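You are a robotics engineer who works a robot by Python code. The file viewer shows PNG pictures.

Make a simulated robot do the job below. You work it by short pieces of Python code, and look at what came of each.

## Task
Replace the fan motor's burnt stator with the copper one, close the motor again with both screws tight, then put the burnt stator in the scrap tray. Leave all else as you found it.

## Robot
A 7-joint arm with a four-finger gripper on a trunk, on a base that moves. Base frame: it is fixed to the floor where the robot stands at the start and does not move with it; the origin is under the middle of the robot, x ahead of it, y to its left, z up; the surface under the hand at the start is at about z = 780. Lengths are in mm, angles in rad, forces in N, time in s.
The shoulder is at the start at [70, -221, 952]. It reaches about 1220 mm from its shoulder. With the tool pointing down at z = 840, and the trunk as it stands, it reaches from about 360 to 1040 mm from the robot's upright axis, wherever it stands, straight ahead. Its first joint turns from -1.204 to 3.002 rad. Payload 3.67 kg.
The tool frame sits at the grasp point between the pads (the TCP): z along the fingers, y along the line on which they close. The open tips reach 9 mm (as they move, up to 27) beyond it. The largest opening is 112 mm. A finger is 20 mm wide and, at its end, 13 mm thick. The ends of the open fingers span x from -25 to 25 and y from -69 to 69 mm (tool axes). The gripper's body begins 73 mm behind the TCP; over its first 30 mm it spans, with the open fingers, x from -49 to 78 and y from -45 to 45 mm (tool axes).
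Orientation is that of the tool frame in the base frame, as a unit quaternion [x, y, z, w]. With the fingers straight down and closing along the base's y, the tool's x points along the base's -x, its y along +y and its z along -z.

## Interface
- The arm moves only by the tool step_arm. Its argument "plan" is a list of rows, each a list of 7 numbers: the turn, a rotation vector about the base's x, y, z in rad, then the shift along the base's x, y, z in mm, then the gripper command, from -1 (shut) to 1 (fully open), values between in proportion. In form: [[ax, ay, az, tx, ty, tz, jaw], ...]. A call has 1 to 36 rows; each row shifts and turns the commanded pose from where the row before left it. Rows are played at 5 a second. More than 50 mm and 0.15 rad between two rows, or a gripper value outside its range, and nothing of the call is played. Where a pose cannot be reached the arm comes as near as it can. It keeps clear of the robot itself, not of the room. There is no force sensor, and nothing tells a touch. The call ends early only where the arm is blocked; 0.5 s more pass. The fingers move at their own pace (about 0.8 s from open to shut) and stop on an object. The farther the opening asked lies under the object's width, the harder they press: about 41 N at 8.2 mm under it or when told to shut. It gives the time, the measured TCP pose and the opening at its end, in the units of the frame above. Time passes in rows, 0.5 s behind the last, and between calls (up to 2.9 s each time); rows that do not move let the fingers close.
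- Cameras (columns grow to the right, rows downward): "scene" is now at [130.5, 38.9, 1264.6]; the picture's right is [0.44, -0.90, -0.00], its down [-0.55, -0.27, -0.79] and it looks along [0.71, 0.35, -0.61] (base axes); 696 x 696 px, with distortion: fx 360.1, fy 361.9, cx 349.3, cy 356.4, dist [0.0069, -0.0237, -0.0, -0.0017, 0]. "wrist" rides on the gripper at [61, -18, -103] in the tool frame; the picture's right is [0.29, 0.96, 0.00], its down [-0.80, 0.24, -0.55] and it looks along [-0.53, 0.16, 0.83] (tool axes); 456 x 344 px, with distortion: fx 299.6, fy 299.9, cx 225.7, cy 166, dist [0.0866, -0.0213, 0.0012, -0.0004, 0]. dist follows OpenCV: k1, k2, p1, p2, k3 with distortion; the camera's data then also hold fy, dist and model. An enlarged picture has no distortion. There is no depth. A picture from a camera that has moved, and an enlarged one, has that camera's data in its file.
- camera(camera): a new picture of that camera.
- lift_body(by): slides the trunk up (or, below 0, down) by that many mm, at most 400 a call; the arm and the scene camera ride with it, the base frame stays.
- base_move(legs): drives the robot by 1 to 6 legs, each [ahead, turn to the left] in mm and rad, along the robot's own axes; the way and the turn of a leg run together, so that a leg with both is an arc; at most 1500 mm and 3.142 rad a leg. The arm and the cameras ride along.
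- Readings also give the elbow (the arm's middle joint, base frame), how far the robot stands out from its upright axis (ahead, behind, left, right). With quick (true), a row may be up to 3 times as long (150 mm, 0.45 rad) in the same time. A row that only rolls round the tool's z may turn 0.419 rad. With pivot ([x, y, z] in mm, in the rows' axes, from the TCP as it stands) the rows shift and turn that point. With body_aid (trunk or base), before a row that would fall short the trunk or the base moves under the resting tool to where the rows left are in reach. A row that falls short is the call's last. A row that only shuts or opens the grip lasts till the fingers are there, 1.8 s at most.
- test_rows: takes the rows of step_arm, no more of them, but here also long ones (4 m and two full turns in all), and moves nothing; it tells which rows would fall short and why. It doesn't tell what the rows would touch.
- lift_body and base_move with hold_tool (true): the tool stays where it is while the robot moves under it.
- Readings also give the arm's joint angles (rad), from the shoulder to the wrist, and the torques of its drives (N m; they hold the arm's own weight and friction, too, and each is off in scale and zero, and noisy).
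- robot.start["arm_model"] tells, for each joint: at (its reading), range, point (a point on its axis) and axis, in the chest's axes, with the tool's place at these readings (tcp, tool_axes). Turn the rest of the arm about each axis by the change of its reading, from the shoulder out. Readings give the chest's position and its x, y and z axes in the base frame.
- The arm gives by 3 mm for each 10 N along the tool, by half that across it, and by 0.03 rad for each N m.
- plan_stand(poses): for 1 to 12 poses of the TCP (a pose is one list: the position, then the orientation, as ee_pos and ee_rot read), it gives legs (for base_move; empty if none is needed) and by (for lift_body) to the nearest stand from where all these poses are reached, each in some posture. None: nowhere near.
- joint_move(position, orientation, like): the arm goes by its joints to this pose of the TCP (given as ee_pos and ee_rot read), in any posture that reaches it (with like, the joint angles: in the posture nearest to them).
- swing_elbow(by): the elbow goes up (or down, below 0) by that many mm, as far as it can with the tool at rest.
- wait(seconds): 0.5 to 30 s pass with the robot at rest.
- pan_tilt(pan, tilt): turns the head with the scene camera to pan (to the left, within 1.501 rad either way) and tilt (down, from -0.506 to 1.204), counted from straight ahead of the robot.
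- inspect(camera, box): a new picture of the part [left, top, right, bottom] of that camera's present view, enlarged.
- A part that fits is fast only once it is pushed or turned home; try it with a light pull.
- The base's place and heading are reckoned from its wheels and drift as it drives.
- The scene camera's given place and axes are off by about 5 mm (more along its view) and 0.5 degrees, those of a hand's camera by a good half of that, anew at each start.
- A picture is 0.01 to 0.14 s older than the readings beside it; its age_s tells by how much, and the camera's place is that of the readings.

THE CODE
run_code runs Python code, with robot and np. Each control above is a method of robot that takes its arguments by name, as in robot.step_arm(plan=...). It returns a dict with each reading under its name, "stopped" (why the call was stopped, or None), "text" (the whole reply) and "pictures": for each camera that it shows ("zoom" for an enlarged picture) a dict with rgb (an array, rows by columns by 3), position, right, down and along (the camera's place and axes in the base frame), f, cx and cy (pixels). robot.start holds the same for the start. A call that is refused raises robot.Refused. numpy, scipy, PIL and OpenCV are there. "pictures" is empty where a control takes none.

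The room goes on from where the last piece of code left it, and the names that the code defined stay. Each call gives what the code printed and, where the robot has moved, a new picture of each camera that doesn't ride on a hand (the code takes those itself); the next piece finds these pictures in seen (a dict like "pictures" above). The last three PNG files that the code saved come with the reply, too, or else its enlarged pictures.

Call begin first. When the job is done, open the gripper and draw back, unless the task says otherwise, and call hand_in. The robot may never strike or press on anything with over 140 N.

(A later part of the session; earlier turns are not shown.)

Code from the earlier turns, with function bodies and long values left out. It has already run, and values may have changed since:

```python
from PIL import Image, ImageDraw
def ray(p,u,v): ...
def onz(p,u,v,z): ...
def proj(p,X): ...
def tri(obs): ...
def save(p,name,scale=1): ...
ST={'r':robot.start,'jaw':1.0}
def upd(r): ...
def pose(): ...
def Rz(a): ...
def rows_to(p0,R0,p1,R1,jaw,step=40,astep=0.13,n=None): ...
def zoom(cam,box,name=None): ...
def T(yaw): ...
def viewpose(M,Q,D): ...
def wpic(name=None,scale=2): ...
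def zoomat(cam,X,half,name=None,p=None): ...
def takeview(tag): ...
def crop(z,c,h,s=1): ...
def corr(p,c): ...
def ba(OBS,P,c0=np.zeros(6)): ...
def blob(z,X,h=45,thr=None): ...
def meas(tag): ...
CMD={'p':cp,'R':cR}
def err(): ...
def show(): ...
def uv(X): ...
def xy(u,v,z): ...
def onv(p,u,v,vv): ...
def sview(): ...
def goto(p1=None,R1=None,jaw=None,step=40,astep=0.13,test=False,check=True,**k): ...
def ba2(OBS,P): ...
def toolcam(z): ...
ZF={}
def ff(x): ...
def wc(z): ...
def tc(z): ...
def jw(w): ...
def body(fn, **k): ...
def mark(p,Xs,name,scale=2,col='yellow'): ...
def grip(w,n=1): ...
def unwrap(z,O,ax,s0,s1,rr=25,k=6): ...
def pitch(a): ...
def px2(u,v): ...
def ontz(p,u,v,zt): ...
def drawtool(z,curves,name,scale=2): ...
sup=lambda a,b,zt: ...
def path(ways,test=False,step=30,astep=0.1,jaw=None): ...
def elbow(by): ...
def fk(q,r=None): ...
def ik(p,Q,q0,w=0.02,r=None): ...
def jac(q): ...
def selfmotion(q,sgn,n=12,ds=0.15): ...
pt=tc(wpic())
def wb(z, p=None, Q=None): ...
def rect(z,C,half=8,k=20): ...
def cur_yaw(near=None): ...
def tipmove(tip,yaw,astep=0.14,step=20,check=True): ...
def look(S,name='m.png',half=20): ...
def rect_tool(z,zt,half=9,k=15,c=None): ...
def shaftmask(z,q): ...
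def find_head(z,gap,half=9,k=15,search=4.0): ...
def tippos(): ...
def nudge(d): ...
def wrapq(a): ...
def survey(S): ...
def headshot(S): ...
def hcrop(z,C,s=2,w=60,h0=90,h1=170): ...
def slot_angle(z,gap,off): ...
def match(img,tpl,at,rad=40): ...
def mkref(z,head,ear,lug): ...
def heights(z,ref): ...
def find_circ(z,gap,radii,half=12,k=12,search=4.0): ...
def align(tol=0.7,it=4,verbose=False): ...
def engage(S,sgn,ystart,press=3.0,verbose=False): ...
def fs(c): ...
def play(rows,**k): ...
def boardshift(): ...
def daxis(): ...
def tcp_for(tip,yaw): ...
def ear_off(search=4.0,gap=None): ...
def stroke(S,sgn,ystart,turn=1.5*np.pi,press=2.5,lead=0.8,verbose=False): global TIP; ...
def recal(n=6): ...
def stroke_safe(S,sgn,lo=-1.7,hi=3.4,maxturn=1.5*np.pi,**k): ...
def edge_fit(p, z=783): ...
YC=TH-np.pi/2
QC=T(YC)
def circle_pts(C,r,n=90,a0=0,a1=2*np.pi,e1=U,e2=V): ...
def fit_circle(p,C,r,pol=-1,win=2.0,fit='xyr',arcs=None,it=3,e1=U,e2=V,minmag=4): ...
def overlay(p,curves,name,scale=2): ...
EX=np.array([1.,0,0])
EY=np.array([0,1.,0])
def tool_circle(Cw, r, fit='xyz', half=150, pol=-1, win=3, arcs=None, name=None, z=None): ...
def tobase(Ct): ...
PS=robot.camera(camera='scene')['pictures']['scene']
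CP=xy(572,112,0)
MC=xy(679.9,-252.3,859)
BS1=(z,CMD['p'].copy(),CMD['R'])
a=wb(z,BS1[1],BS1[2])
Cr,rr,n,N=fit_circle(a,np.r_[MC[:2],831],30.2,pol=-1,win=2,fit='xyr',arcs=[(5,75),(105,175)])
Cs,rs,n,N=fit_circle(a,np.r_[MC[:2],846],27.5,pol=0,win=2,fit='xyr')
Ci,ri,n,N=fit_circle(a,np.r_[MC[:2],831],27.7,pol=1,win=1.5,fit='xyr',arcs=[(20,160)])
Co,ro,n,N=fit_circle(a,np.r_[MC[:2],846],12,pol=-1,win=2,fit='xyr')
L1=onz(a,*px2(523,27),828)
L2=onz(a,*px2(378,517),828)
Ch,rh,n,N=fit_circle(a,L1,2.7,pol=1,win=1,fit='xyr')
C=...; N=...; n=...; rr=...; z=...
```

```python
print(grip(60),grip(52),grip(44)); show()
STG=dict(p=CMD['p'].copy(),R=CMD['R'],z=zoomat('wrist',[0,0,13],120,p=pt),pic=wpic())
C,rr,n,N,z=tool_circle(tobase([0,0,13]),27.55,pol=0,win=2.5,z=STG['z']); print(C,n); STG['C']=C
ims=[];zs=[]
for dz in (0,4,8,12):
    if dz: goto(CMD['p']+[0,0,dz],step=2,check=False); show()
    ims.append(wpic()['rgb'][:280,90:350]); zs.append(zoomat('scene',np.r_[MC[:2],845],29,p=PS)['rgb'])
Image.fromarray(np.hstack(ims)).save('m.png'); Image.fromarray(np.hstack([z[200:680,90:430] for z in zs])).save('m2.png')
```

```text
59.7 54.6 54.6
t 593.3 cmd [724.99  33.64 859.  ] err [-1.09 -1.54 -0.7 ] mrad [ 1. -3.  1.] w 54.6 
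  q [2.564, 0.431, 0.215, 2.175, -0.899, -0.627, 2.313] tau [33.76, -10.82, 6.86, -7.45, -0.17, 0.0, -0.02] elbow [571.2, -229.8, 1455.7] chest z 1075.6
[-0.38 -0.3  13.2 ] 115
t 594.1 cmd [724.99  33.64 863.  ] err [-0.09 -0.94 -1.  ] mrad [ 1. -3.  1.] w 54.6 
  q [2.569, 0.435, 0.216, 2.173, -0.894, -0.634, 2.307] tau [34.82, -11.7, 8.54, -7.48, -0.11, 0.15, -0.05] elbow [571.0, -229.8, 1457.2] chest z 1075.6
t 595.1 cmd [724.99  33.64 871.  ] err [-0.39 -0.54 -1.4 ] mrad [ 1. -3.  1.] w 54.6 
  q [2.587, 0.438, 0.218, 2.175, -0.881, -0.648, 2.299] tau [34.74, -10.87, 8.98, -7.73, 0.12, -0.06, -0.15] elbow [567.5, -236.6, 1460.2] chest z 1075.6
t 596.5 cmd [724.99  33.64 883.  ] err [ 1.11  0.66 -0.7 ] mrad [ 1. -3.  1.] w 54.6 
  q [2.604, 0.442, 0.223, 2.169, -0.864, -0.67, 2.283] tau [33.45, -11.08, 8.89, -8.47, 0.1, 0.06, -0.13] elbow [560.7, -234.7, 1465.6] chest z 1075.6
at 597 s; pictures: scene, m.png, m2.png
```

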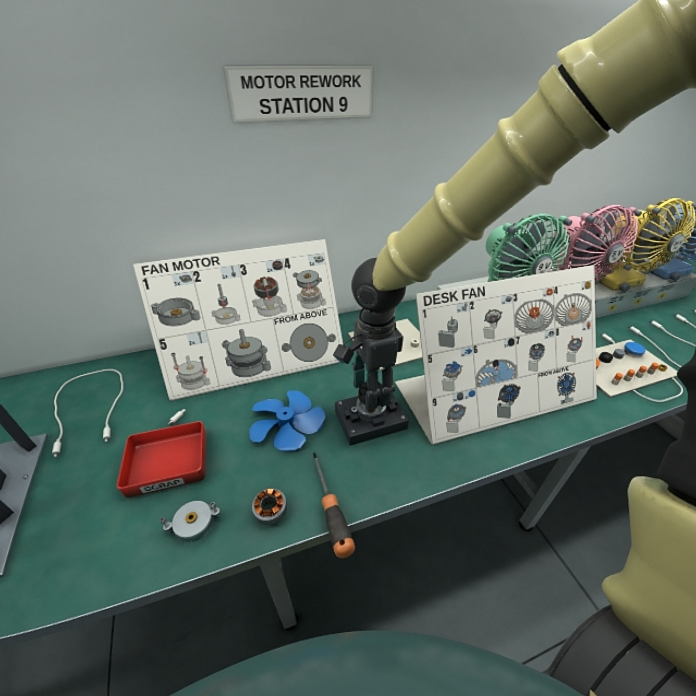

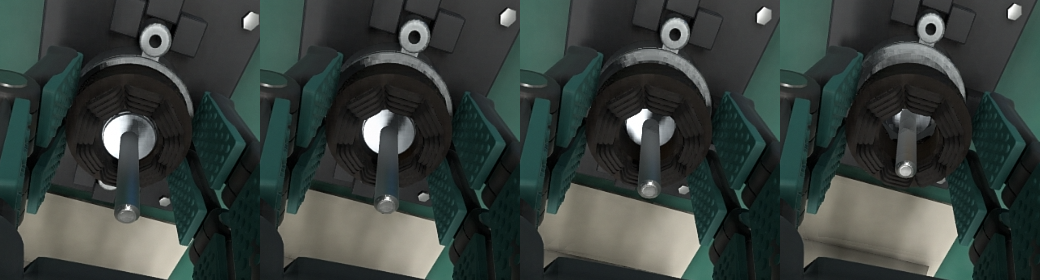

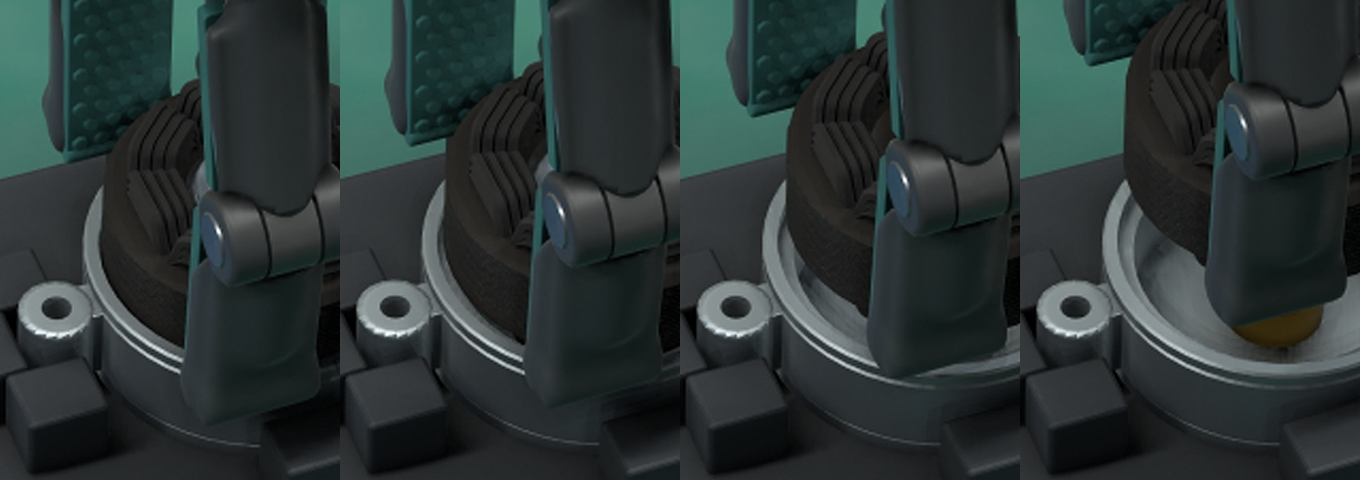

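```python
goto(CMD['p']+[0,0,12],step=3,check=False); goto(CMD['p']+[0,0,70],step=10); show()
BP=xy(562,-222,0)
print(path([(np.r_[BP[:2],965],QC),(np.r_[BP[:2],820],QC)],test=True))
goto(np.r_[BP[:2],965],step=25); show()
ZS1=zoomat('scene',np.r_[MC[:2],845],29,'z2.png',p=PS); save(wpic(),'w.png',2)
```

```text
t 599.4 cmd [724.99  33.64 965.  ] err [0.51 0.26 0.7 ] mrad [ 2. -1.  3.] w 54.6 
  q [2.73, 0.49, 0.271, 2.145, -0.778, -0.84, 2.224] tau [30.82, -12.77, 9.64, -10.97, 0.06, 0.16, -0.05] elbow [517.9, -280.6, 1485.0] chest z 1075.7
every row is in reach
t 600.9 cmd [604.09  14.38 965.  ] err [-1.79 -1.08 -4.3 ] mrad [ 1. -3.  3.] w 54.6 
  q [2.889, 0.461, 0.246, 2.421, -0.799, -0.733, 2.367] tau [23.65, -11.39, 7.56, -9.46, 0.07, 0.06, -0.04] elbow [450.9, -292.4, 1522.1] chest z 1075.6
at 601 s; pictures: scene, z2.png, w.png
```

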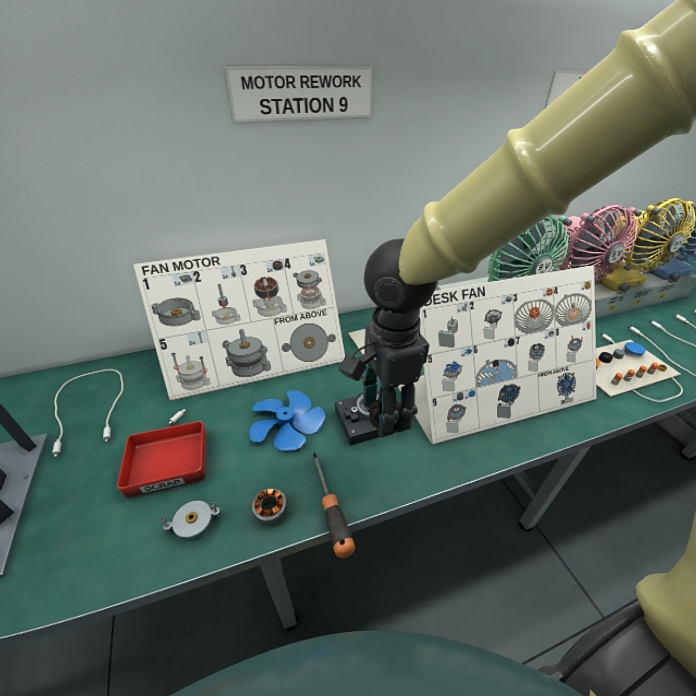

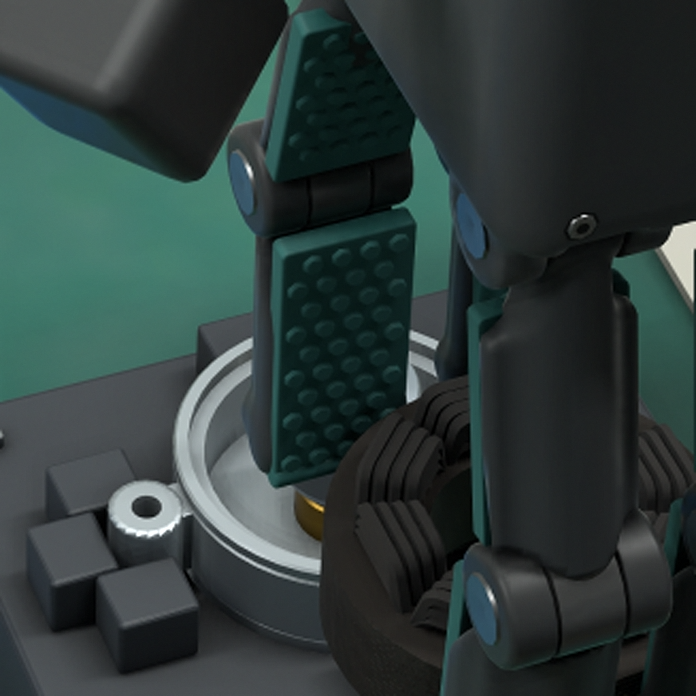

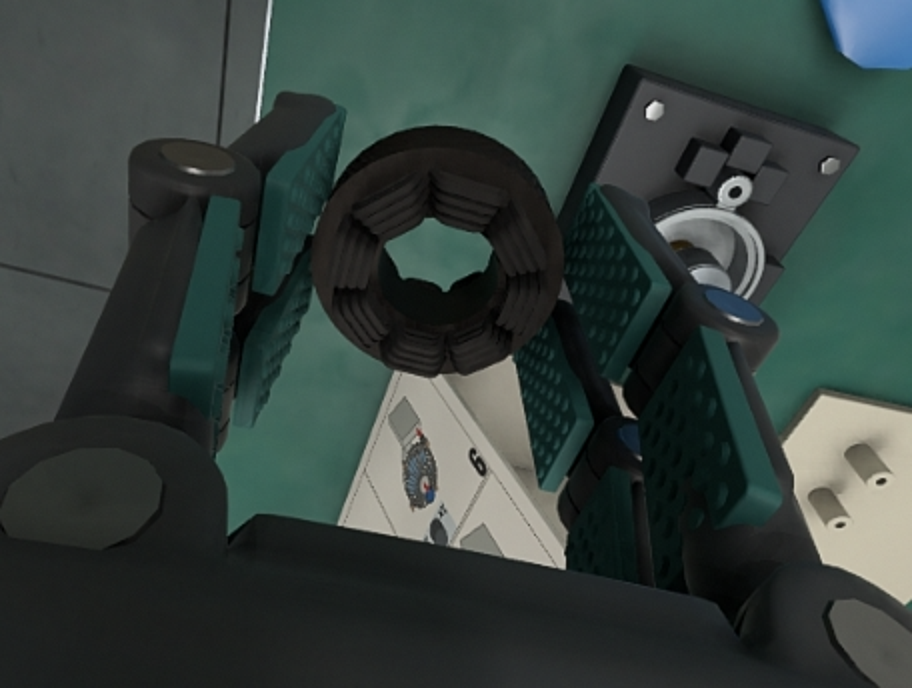

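```python
a=wc(ZF[0.3][1][1]); c=onz(a,546-456,520-344,809); Cc,rr,n,N=fit_circle(a,c,27.55,pol=-1,win=4,fit='xyz'); print(uv(Cc),n,N)
goto(np.r_[BP[:2],860],step=20); show(); goto(np.r_[BP[:2],827],step=6); show()
for zt in (824,822.5,821,819.5):
    goto(np.r_[BP[:2],zt],step=1.5,check=False); r=ST['r']; print(zt,r['ee_pos'][2],r['joint torques'],r['joint angles'])
zoomat('scene',np.r_[BP[:2],800],40,'z2.png',p=PS)
```

```text
[551.76  -3.59 808.86] 161 180
t 602.5 cmd [604.09  14.38 860.  ] err [ 1.01 -2.18 -0.8 ] mrad [-0. -0.  3.] w 54.6 
  q [2.683, 0.335, 0.162, 2.443, -0.979, -0.452, 2.498] tau [28.58, -8.59, 5.34, -5.46, -0.01, 0.18, -0.09] elbow [520.7, -203.2, 1503.3] chest z 1076.1
t 604.1 cmd [604.09  14.38 827.  ] err [-0.49 -0.18 -0.7 ] mrad [-0. -0.  3.] w 54.6 
  q [2.615, 0.264, 0.131, 2.442, -1.021, -0.346, 2.545] tau [30.1, -6.53, 4.05, -4.56, -0.04, 0.14, -0.14] elbow [537.9, -158.5, 1491.7] chest z 1075.8
824 822.9 [31.47, -7.14, 4.07, -4.25, 0.03, 0.2, -0.07] [2.608, 0.258, 0.127, 2.44, -1.025, -0.337, 2.546]
822.5 820.2 [30.76, -6.61, 3.61, -4.45, 0.06, 0.18, -0.03] [2.606, 0.255, 0.122, 2.442, -1.028, -0.328, 2.548]
821 820.5 [31.5, -6.85, 4.22, -4.15, 0.16, -0.11, -0.16] [2.602, 0.251, 0.119, 2.44, -1.03, -0.325, 2.548]
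819.5 817.4 [30.98, -7.24, 3.93, -3.65, -0.04, 0.11, -0.03] [2.597, 0.248, 0.119, 2.44, -1.042, -0.319, 2.56]
at 607 s; pictures: scene, z2.png
```

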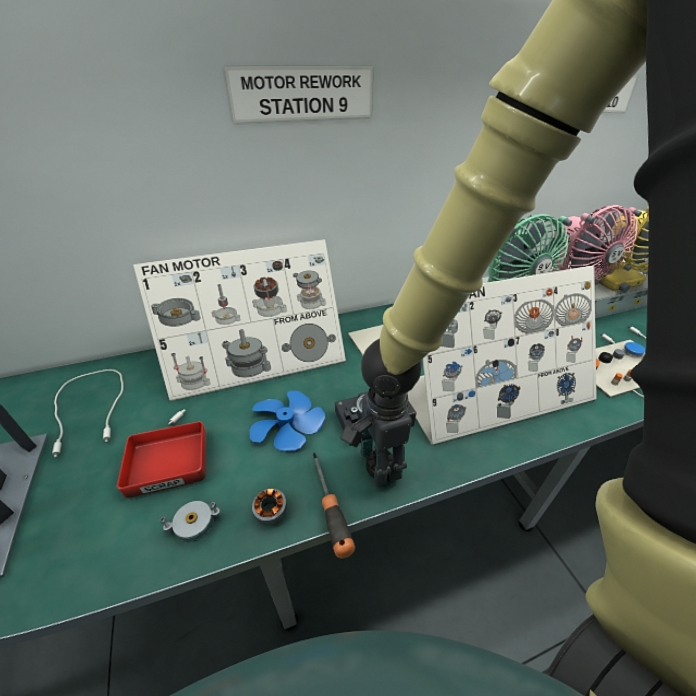

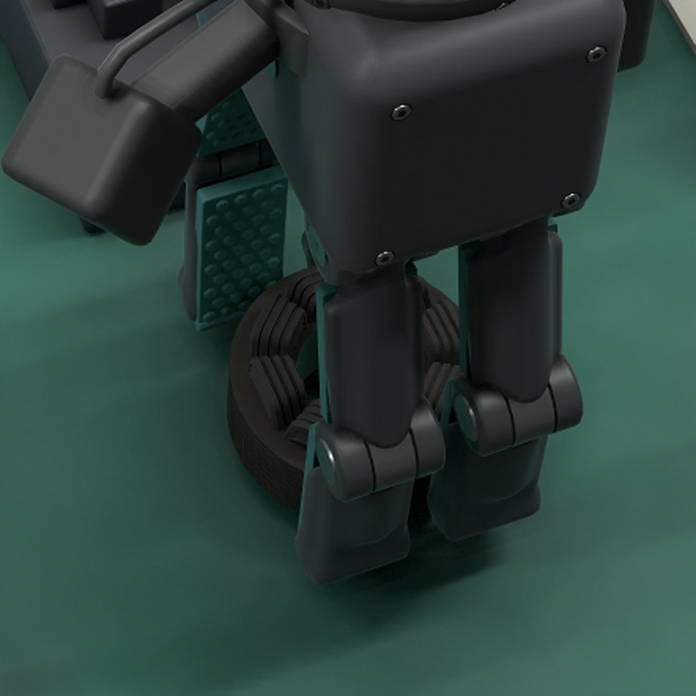

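```python
def zforce(tau0=None):
    # rough upward force at the TCP from the change of joint torques
    r=ST['r']; q=r['joint angles']; J=jac(q)[2]*0.1; d=np.array(r['joint torques'])-tau0
    return -(J@d)/(J@J)
def touch_down(zmin,step=1.2,thr=4.0):
    tau0=np.array(ST['r']['joint torques'],float); hist=[tau0]
    while CMD['p'][2]-step>zmin-1e-6:
        nudge([0,0,-step]); f=zforce(np.mean(hist,0)); print(round(CMD['p'][2],1),ST['r']['ee_pos'][2],round(f,1))
        if f>thr: return True
        if abs(f)<2: hist.append(np.array(ST['r']['joint torques'],float))
    return False
print(touch_down(813))
C,rr,n,N,z=tool_circle(tobase([0,0,13]),27.55,pol=0,win=2.5,half=120); print(C,n)
```

```text
818.3 817.4 5.9
True
[-0.38 -0.28 13.3 ] 132
at 607 s; pictures: scene, 973_zoom.png
```

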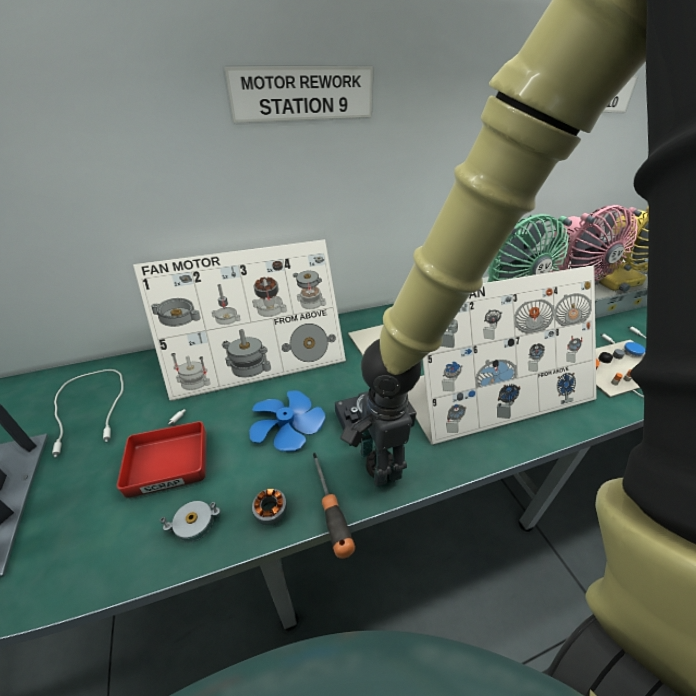

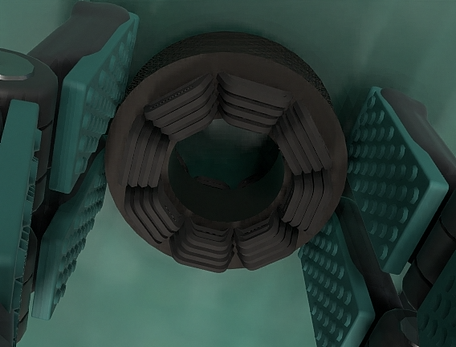

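```python
print(grip(58),grip(76)); BURNT=dict(p=CMD['p'].copy(),R=CMD['R'])
C,rr,n,N,z=tool_circle(tobase([0,0,13]),27.55,pol=0,win=2.5,half=120); print(C,n)
goto(CMD['p']+[0,0,30],step=8); goto(CMD['p']+[0,0,70])
CU=xy(547,-9,806.5)
goto(np.r_[CU[:2],920],step=30); goto(np.r_[CU[:2],880],step=15); show()
a=wb(wpic()); 
C,rr,n,N,z=tool_circle(CU,27.55,pol=-1,win=8,half=110,name='z1.png'); print(C,n,uv(tobase(C)))
ZS1=zoomat('scene',np.r_[MC[:2],850],29,'z2.png',p=PS)
```

```text
57.8 75.6
[-1.29  0.1  11.8 ] 145
t 613.5 cmd [507.33 204.72 880.  ] err [-1.13 -1.12 -1.6 ] mrad [ 4. -1.  3.] w 75.6 
  q [2.642, 0.026, 0.576, 2.358, -0.688, -0.457, 2.712] tau [28.51, 5.43, 4.3, -6.42, 0.05, 0.05, -0.11] elbow [475.7, -34.8, 1520.5] chest z 1076.5
[-2.52  3.37 72.53] 177 [550.37 -11.52 807.47]
at 613 s; pictures: scene, z1.png, z2.png
```

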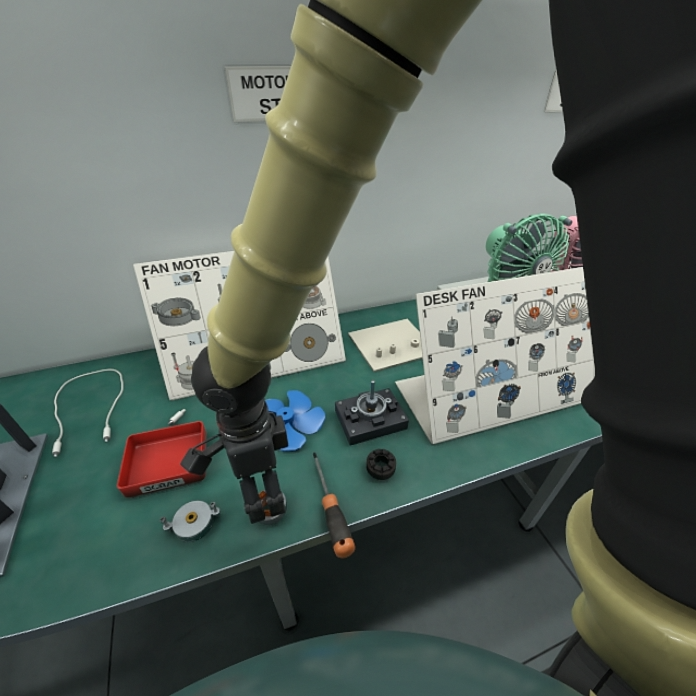

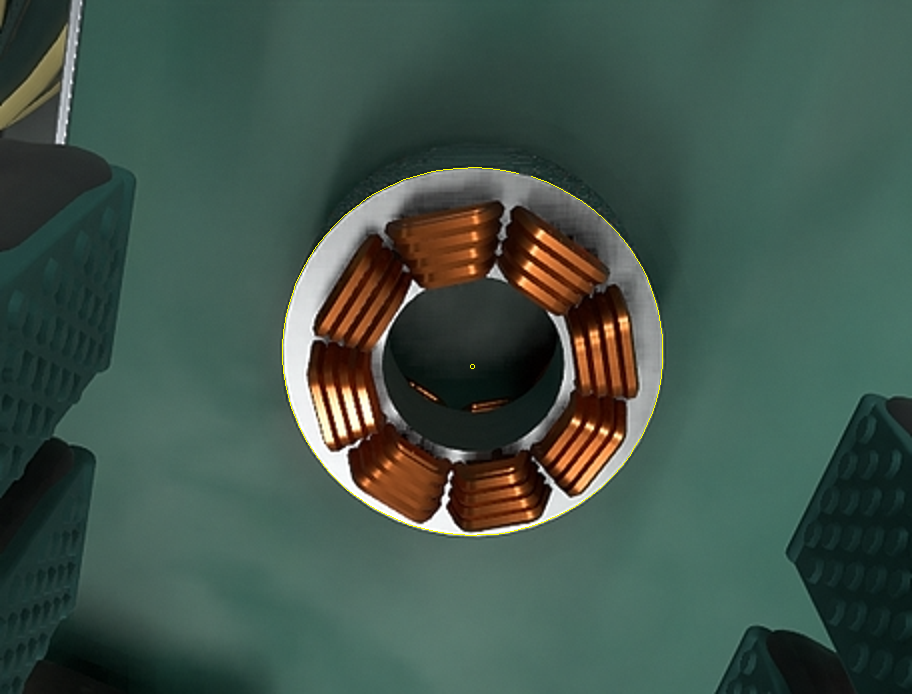

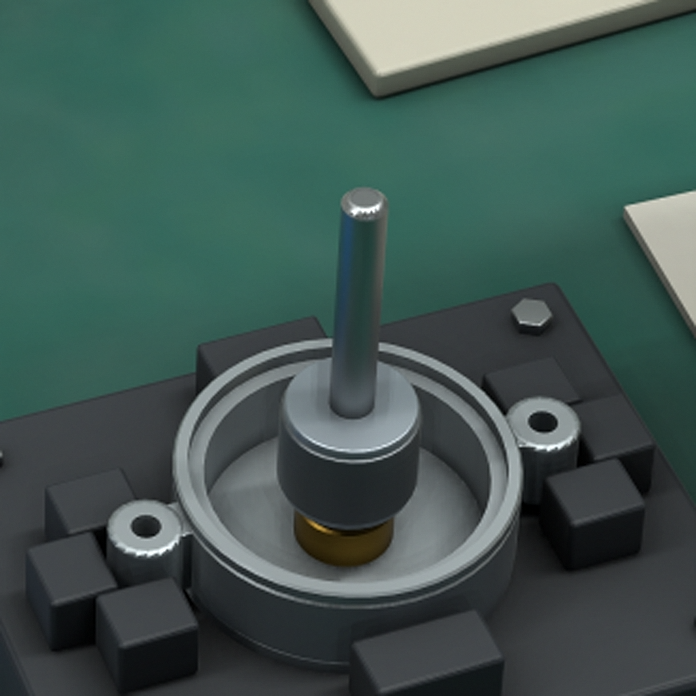

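```python
CU=tobase(C); QS=T(YC+0.46)
goto(np.r_[CU[:2],860],QS,step=15); goto(np.r_[CU[:2],820.5],step=6); show()
for i in range(4):
    C,rr,n,N,z=tool_circle(CU,27.55,pol=-1,win=3,half=120); print(C,rr,n,N,uv(tobase(C)))
    if np.hypot(C[0],C[1])<0.6 and abs(C[2]-13)<0.9: break
    nudge(CMD['R'].apply([C[0]*0.7,C[1]*0.7,(C[2]-13)*0.7]))
overlay(tc(z),[circle_pts(C,rr,e1=EX,e2=EY)[0],[C]],'z1.png'); show()
```

```text
t 616.6 cmd [511.41 203.71 820.5 ] err [ 0.69  0.09 -0.9 ] mrad [ 3.  1. -0.] w 75.6 
  q [2.512, -0.003, 0.548, 2.351, -0.941, -0.384, 2.478] tau [32.55, 5.78, 4.09, -4.28, 0.06, 0.16, -0.01] elbow [520.1, 1.8, 1478.3] chest z 1076.4
[-0.45 -0.77 14.11] 27.55 134 180 [549.88 -12.26 806.39]
[-0.44 -0.46 13.26] 27.55 128 180 [549.81 -12.64 806.47]
[ 0.55  0.23 14.36] 27.55 142 180 [549.84 -11.87 805.18]
[-0.78  0.19 13.05] 27.55 137 180 [550.37 -12.66 805.54]
t 618.6 cmd [511.64 202.77 818.56] err [-0.24  0.33  0.04] mrad [ 3.  1. -0.] w 75.6 
  q [2.513, -0.005, 0.545, 2.351, -0.941, -0.379, 2.477] tau [31.73, 5.44, 4.21, -4.69, -0.1, 0.14, -0.04] elbow [520.1, 2.0, 1479.0] chest z 1076.4
at 619 s; pictures: scene, z1.png
```

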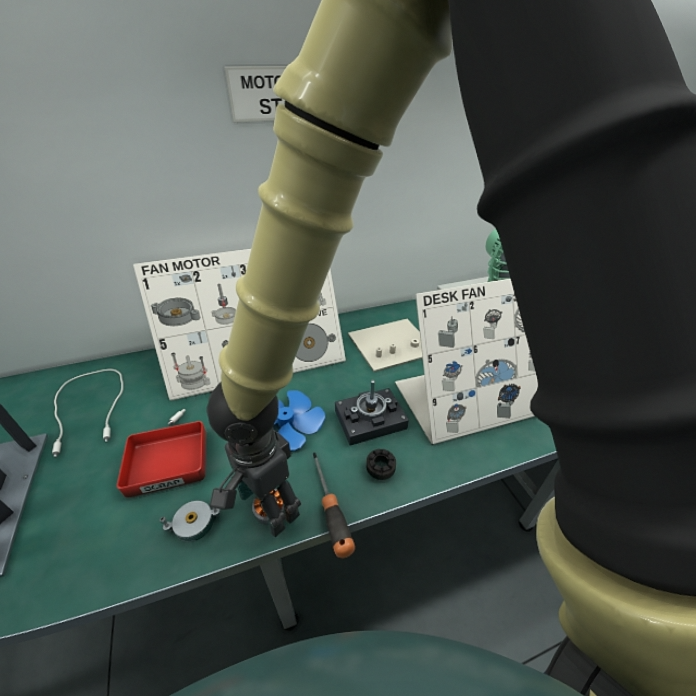

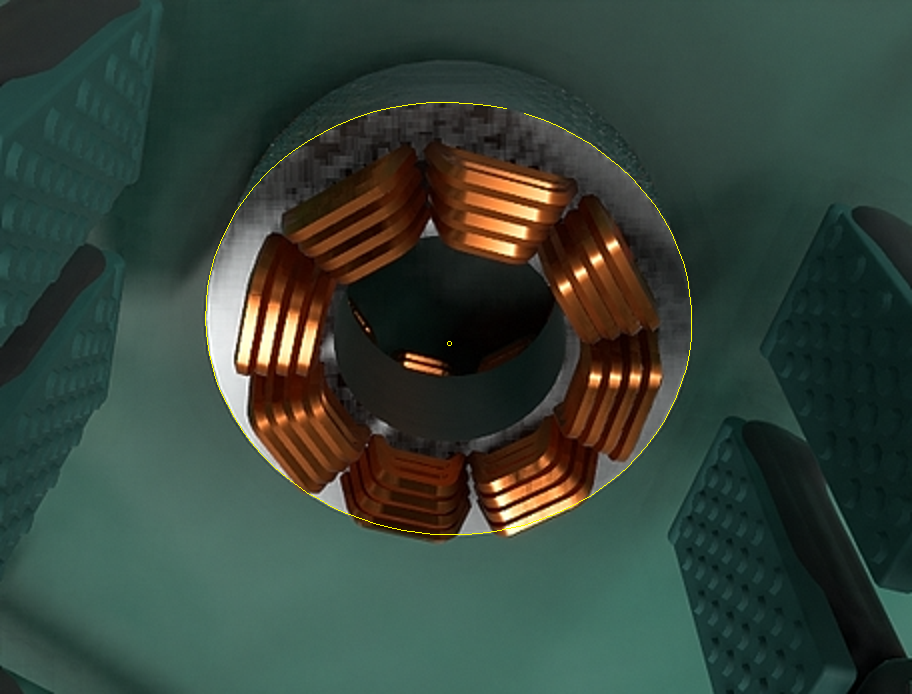

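```python
print(grip(60),grip(52),grip(44)); show()
C,rr,n,N,z=tool_circle(tobase([0,0,13]),27.55,pol=-1,win=2.5,half=120); print(C,n)
goto(CMD['p']+[0,0,20],step=6); goto(np.r_[CU[:2],965],step=25)
MS=np.r_[STG['p'][:2],0]
goto(xy(660,-180,965),QC,step=25); goto(np.r_[MS[:2],965],step=15); goto(np.r_[MS[:2],945],step=8); show()
CUC,rr,n,N,z=tool_circle(tobase([0,0,13]),27.55,pol=-1,win=2.5,half=120); print(CUC,n,'burnt was',STG['C'])
save(wpic(),'w.png',2); zoomat('scene',np.r_[MC[:2],880],40,'z2.png',p=PS)
```

```text
59.8 53.7 53.7
t 620.7 cmd [511.64 202.77 818.56] err [ 0.26  0.13 -0.26] mrad [ 1.  2. -0.] w 53.7 
  q [2.512, -0.005, 0.543, 2.351, -0.939, -0.38, 2.473] tau [33.06, 5.91, 4.53, -5.05, 0.03, 0.12, -0.06] elbow [520.7, 1.1, 1478.3] chest z 1076.4
[ 0.36 -0.29 13.16] 133
t 630.0 cmd [724.99  33.64 945.  ] err [ 1.51 -1.04 -0.6 ] mrad [-4.  1.  1.] w 53.7 
  q [2.693, 0.508, 0.281, 2.15, -0.831, -0.829, 2.267] tau [32.88, -13.39, 9.96, -9.65, -0.01, 0.06, -0.07] elbow [531.8, -282.6, 1475.2] chest z 1073.3
[ 0.38 -0.31 13.13] 128 burnt was [-0.38 -0.3  13.2 ]
at 630 s; pictures: scene, w.png, z2.png
```

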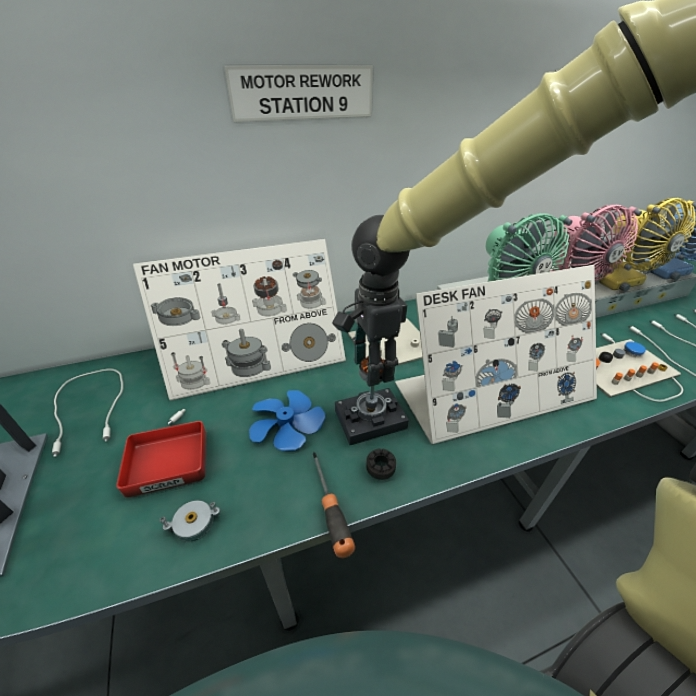

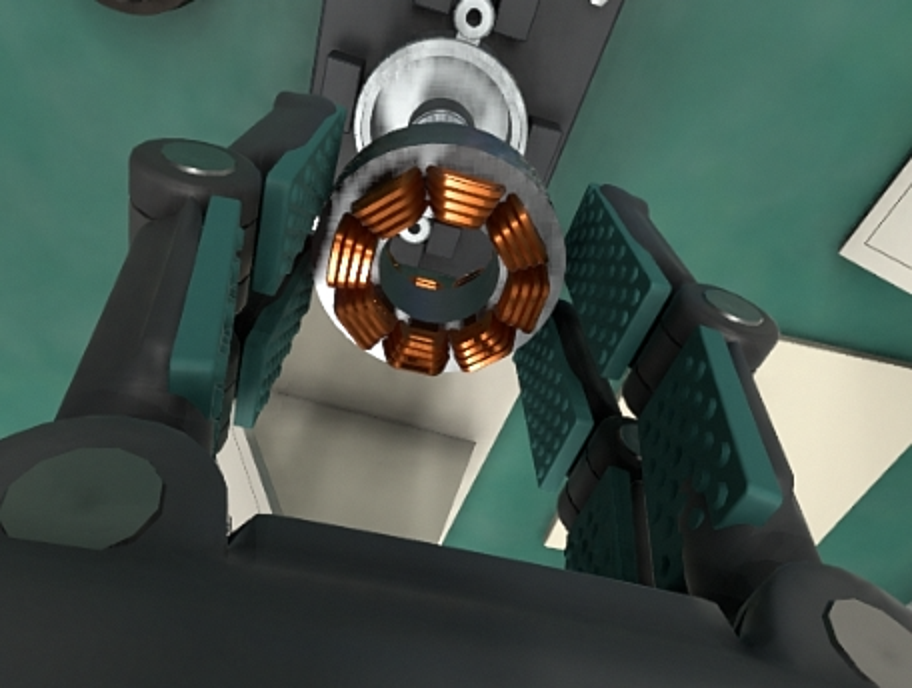

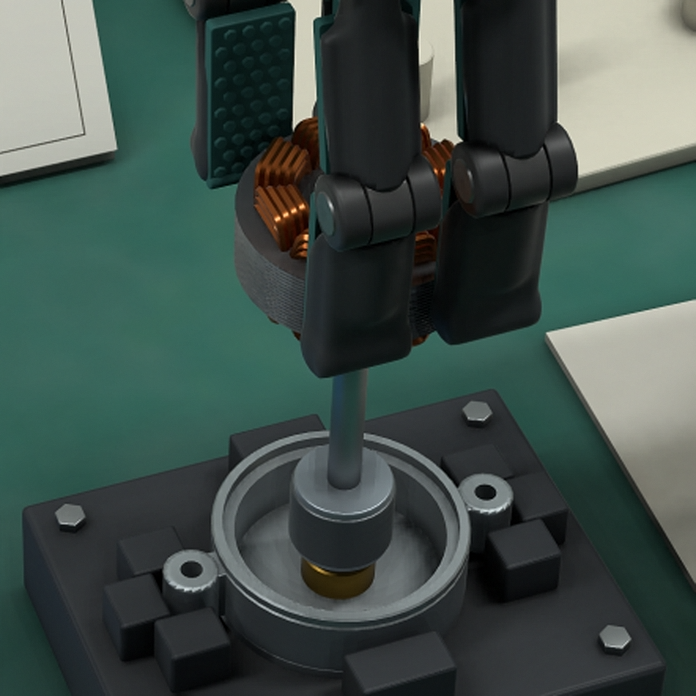

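```python
def lugfit(guess,z=None,name=None):
    if z is None: z=zoomat('wrist',guess,45,p=pt)
    C,r,n,N=fit_circle(tc(z),guess,2.62,pol=1,win=2.2,fit='xyr',e1=EX,e2=EY,it=4)
    if name: overlay(tc(z),[circle_pts(C,r,e1=EX,e2=EY)[0]],name)
    return C,r,n
L0,r0,n=lugfit(np.array([37.5,-0.3,31.0]),z=STG['pic']); print('ref lug',L0,r0,n)
Cr0=fit_circle(tc(STG['z']),[-0.4,-0.3,28.0],30.55,pol=-1,win=1.5,fit='xyz',e1=EX,e2=EY,arcs=[(-85,-15),(15,85)]); print('ref rim',Cr0)
LT=L0+[CUC[0]-STG['C'][0],CUC[1]-STG['C'][1],0]; ZSEAT=859.0
def servo(LT,zseat,tol=0.35,it=5,gain=0.7):
    for i in range(it):
        h=CMD['p'][2]-zseat; g=LT+[0,0,h]; C,r,n=lugfit(g); e=C-g
        print(f'   h {h:.1f} err {e[:2]} r {r:.2f} n {n}')
        if n<120: raise RuntimeError('lug not found')
        if np.linalg.norm(e[:2])<tol: break
        nudge(CMD['R'].apply([e[0],e[1],0])*gain)
    return e
servo(LT,ZSEAT,tol=1.0)
goto(CMD['p']*[1,1,0]+[0,0,910],step=5); servo(LT,ZSEAT,tol=0.6)
goto(CMD['p']*[1,1,0]+[0,0,888],step=4); servo(LT,ZSEAT); show()
save(wpic(),'w.png',2); zoomat('scene',np.r_[MC[:2],850],29,'z2.png',p=PS)
```

```text
ref lug [36.86  0.05 31.  ] 2.595569479350382 181
ref rim (array([-0.37, -0.31, 26.76]), 30.55, 48, 70)
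   h 86.0 err [ 0.86 -1.37] r 2.65 n 181
   h 86.0 err [-0.37 -0.02] r 2.65 n 181
   h 51.0 err [-0.65  0.94] r 2.65 n 181
   h 51.0 err [0.01 0.37] r 2.66 n 181
   h 29.0 err [-0.45 -0.25] r 2.65 n 181
   h 29.0 err [-0.17 -0.08] r 2.64 n 181
t 635.8 cmd [724.61  33.31 888.  ] err [-0.61 -0.61  0.9 ] mrad [-3. -1.  1.] w 53.7 
  q [2.608, 0.476, 0.251, 2.169, -0.897, -0.714, 2.318] tau [34.69, -12.04, 9.62, -8.52, 0.04, 0.05, -0.04] elbow [560.2, -257.1, 1459.5] chest z 1073.7
at 636 s; pictures: scene, w.png, z2.png
```

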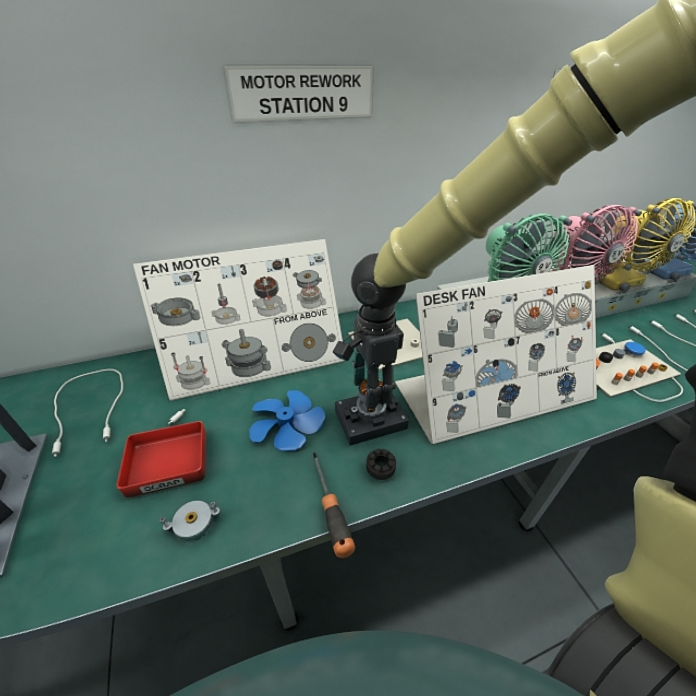

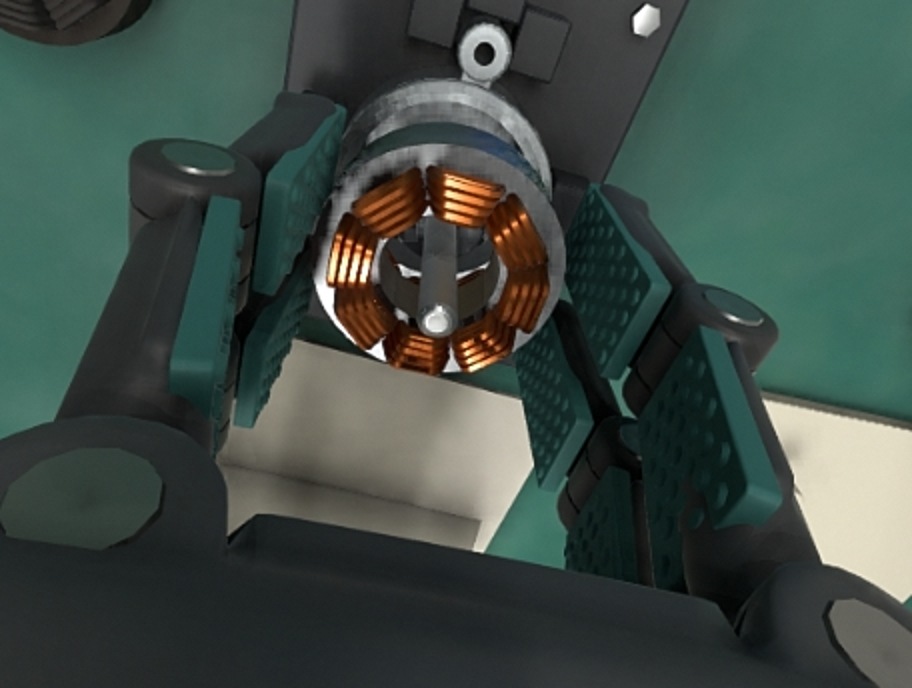

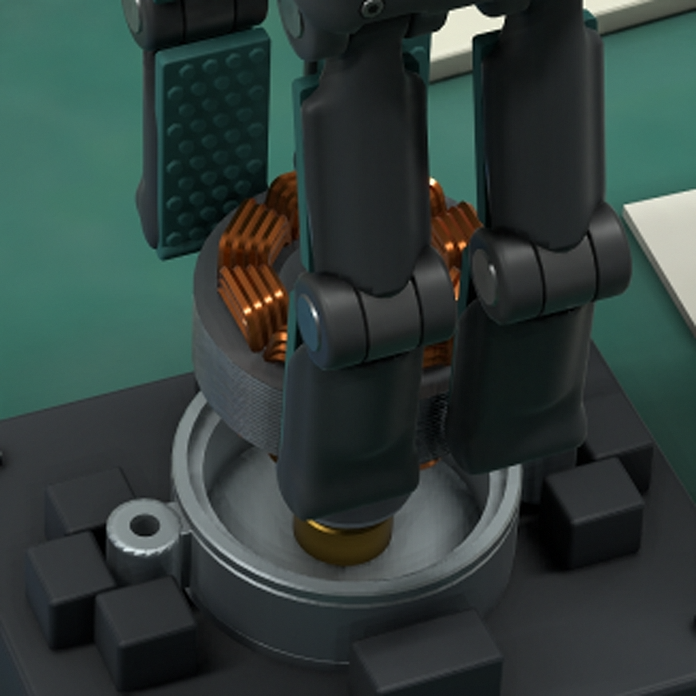

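```python
def zforce(tau0):
    r=ST['r']; q=r['joint angles']; J=jac(q)[2]*0.1; d=np.array(r['joint torques'])-tau0
    return -(J@d)/(J@J)
def tau(): return np.array(ST['r']['joint torques'],float)
def insert(LT,zseat,hs,thr=7.0,tol=0.35):
    base=tau(); f0=0
    for h in hs:
        goto(CMD['p']*[1,1,0]+[0,0,zseat+h],step=2,check=False); f=zforce(base)
        print(f'h {h} z {ST["r"]["ee_pos"][2]} f {f:.1f}')
        if f>thr: return False
        if abs(f)<3: base=0.5*(base+tau())
        servo(LT,zseat,tol=tol,it=3)
    return True
ok=insert(LT,ZSEAT,[25,22,19,16,12,8,6]); print(ok); show()
save(wpic(),'w.png',2); zoomat('scene',np.r_[MC[:2],850],29,'z2.png',p=PS)
```

```text
h 25 z 883.4 f -0.3
   h 25.0 err [0.37 0.14] r 2.65 n 181
   h 25.0 err [0.43 0.21] r 2.64 n 181
   h 25.0 err [0.4 0.2] r 2.64 n 181
h 22 z 881.6 f 0.4
   h 22.0 err [-0.31 -0.33] r 2.64 n 181
   h 22.0 err [-0.32 -0.35] r 2.64 n 181
   h 22.0 err [-0.28  0.39] r 2.65 n 181
h 19 z 877.6 f 0.0
   h 19.0 err [-1.07  0.47] r 2.65 n 181
   h 19.0 err [ 0.17 -0.41] r 2.65 n 181
   h 19.0 err [0.24 0.34] r 2.65 n 181
h 16 z 874.5 f 0.1
   h 16.0 err [0.67 0.75] r 2.65 n 181
   h 16.0 err [0.2 0.2] r 2.66 n 181
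h 12 z 870.5 f 0.1
   h 12.0 err [ 0.2 -0.2] r 2.64 n 181
h 8 z 867.6 f -1.1
   h 8.0 err [-0.28 -0.91] r 2.62 n 181
   h 8.0 err [0.53 0.21] r 2.64 n 181
   h 8.0 err [ 0.14 -0.19] r 2.65 n 181
h 6 z 865.3 f 0.7
   h 6.0 err [0.33 0.88] r 2.65 n 181
   h 6.0 err [-0.03 -0.67] r 2.66 n 181
   h 6.0 err [-0.66 -0.39] r 2.64 n 181
True
t 647.0 cmd [724.89  33.57 865.  ] err [-1.09 -0.37  0.4 ] mrad [-4.  1.  1.] w 53.7 
  q [2.569, 0.461, 0.241, 2.171, -0.925, -0.668, 2.339] tau [34.98, -11.35, 9.18, -8.02, 0.13, -0.01, -0.09] elbow [573.2, -242.3, 1451.5] chest z 1073.3
at 647 s; pictures: scene, w.png, z2.png
```

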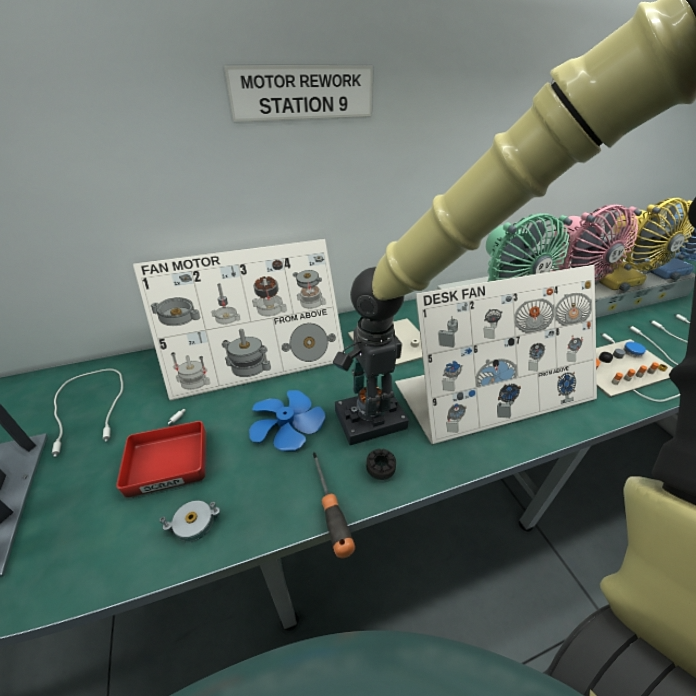

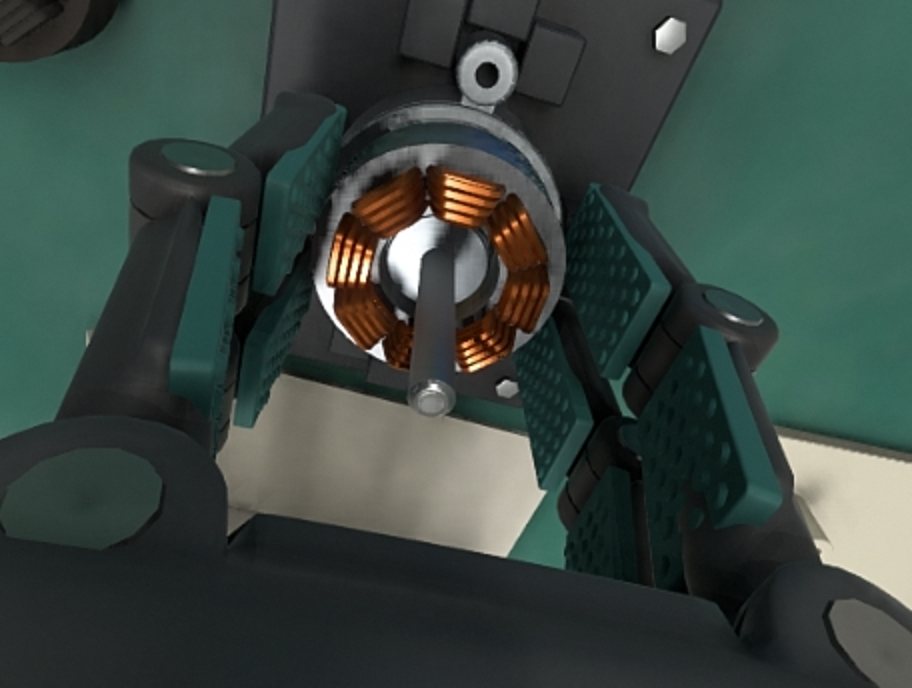

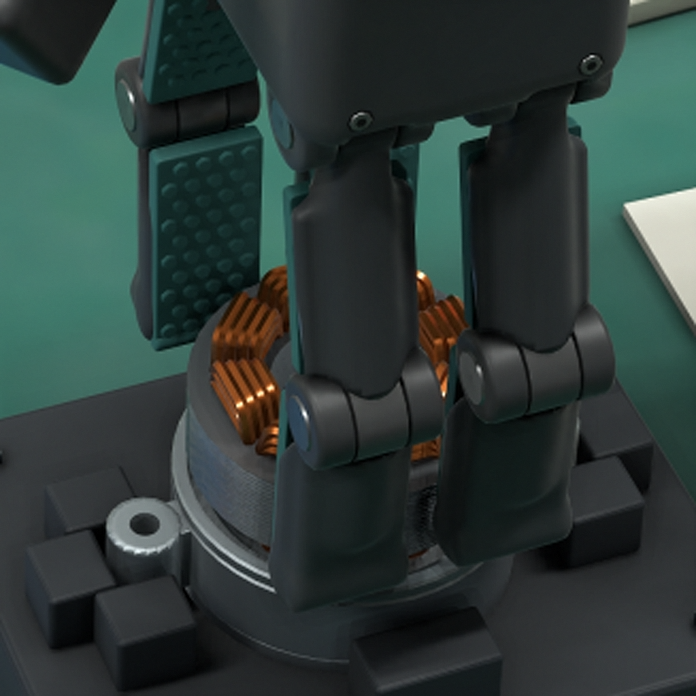

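```python
servo(LT,ZSEAT,tol=0.35,it=4,gain=0.5)
ok=insert(LT,ZSEAT,[4,2.5,1,-0.5,-2],tol=0.5); print(ok); show()
z=zoomat('wrist',[0,0,13],120,p=pt)
print('rim',fit_circle(tc(z),[0.4,-0.3,27.0],30.55,pol=-1,win=1.5,fit='xyz',e1=EX,e2=EY,arcs=[(-85,-15),(15,85)]),'ref',Cr0[0])
print('stator',tool_circle(tobase([0,0,13]),27.55,pol=-1,win=2.5,z=z)[0],'ref',STG['C'])
Image.fromarray(np.hstack([STG['z']['rgb'],z['rgb']])).resize((1368,520),Image.BICUBIC).save('w.png'); zoomat('scene',np.r_[MC[:2],850],29,'z2.png',p=PS)
```

```text
h 6.0 err [-0.7  -0.34] r 2.64 n 181
   h 6.0 err [0.04 0.14] r 2.63 n 181
h 4 z 863.3 f -0.7
   h 4.0 err [-0.08  0.82] r 2.64 n 181
   h 4.0 err [ 0.68 -0.31] r 2.64 n 181
   h 4.0 err [ 0.03 -0.2 ] r 2.63 n 181
h 2.5 z 860.8 f -0.5
   h 2.5 err [-0.16  0.65] r 2.65 n 181
   h 2.5 err [ 0.67 -0.49] r 2.65 n 181
   h 2.5 err [-0.13 -0.11] r 2.66 n 181
h 1 z 860.0 f -0.1
   h 1.0 err [ 0.17 -0.36] r 2.66 n 181
h -0.5 z 859.1 f 0.2
   h -0.5 err [ 0.5  -0.37] r 2.65 n 181
   h -0.5 err [-0.33 -0.17] r 2.65 n 181
h -2 z 857.7 f 0.2
   h -2.0 err [-0.25 -0.25] r 2.62 n 181
True
t 652.3 cmd [724.62  34.31 857.  ] err [ 0.18 -0.81  0.7 ] mrad [-3. -1.  1.] w 53.7 
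  q [2.557, 0.461, 0.239, 2.173, -0.941, -0.66, 2.349] tau [35.39, -11.87, 9.18, -7.66, 0.11, 0.03, -0.11] elbow [577.4, -242.2, 1447.6] chest z 1073.5
rim (array([-0.25, -0.36, 27.43]), 30.55, 41, 70) ref [-0.37 -0.31 26.76]
stator [ 0.39 -0.31 13.07] ref [-0.38 -0.3  13.2 ]
at 652 s; pictures: scene, w.png, z2.png
```

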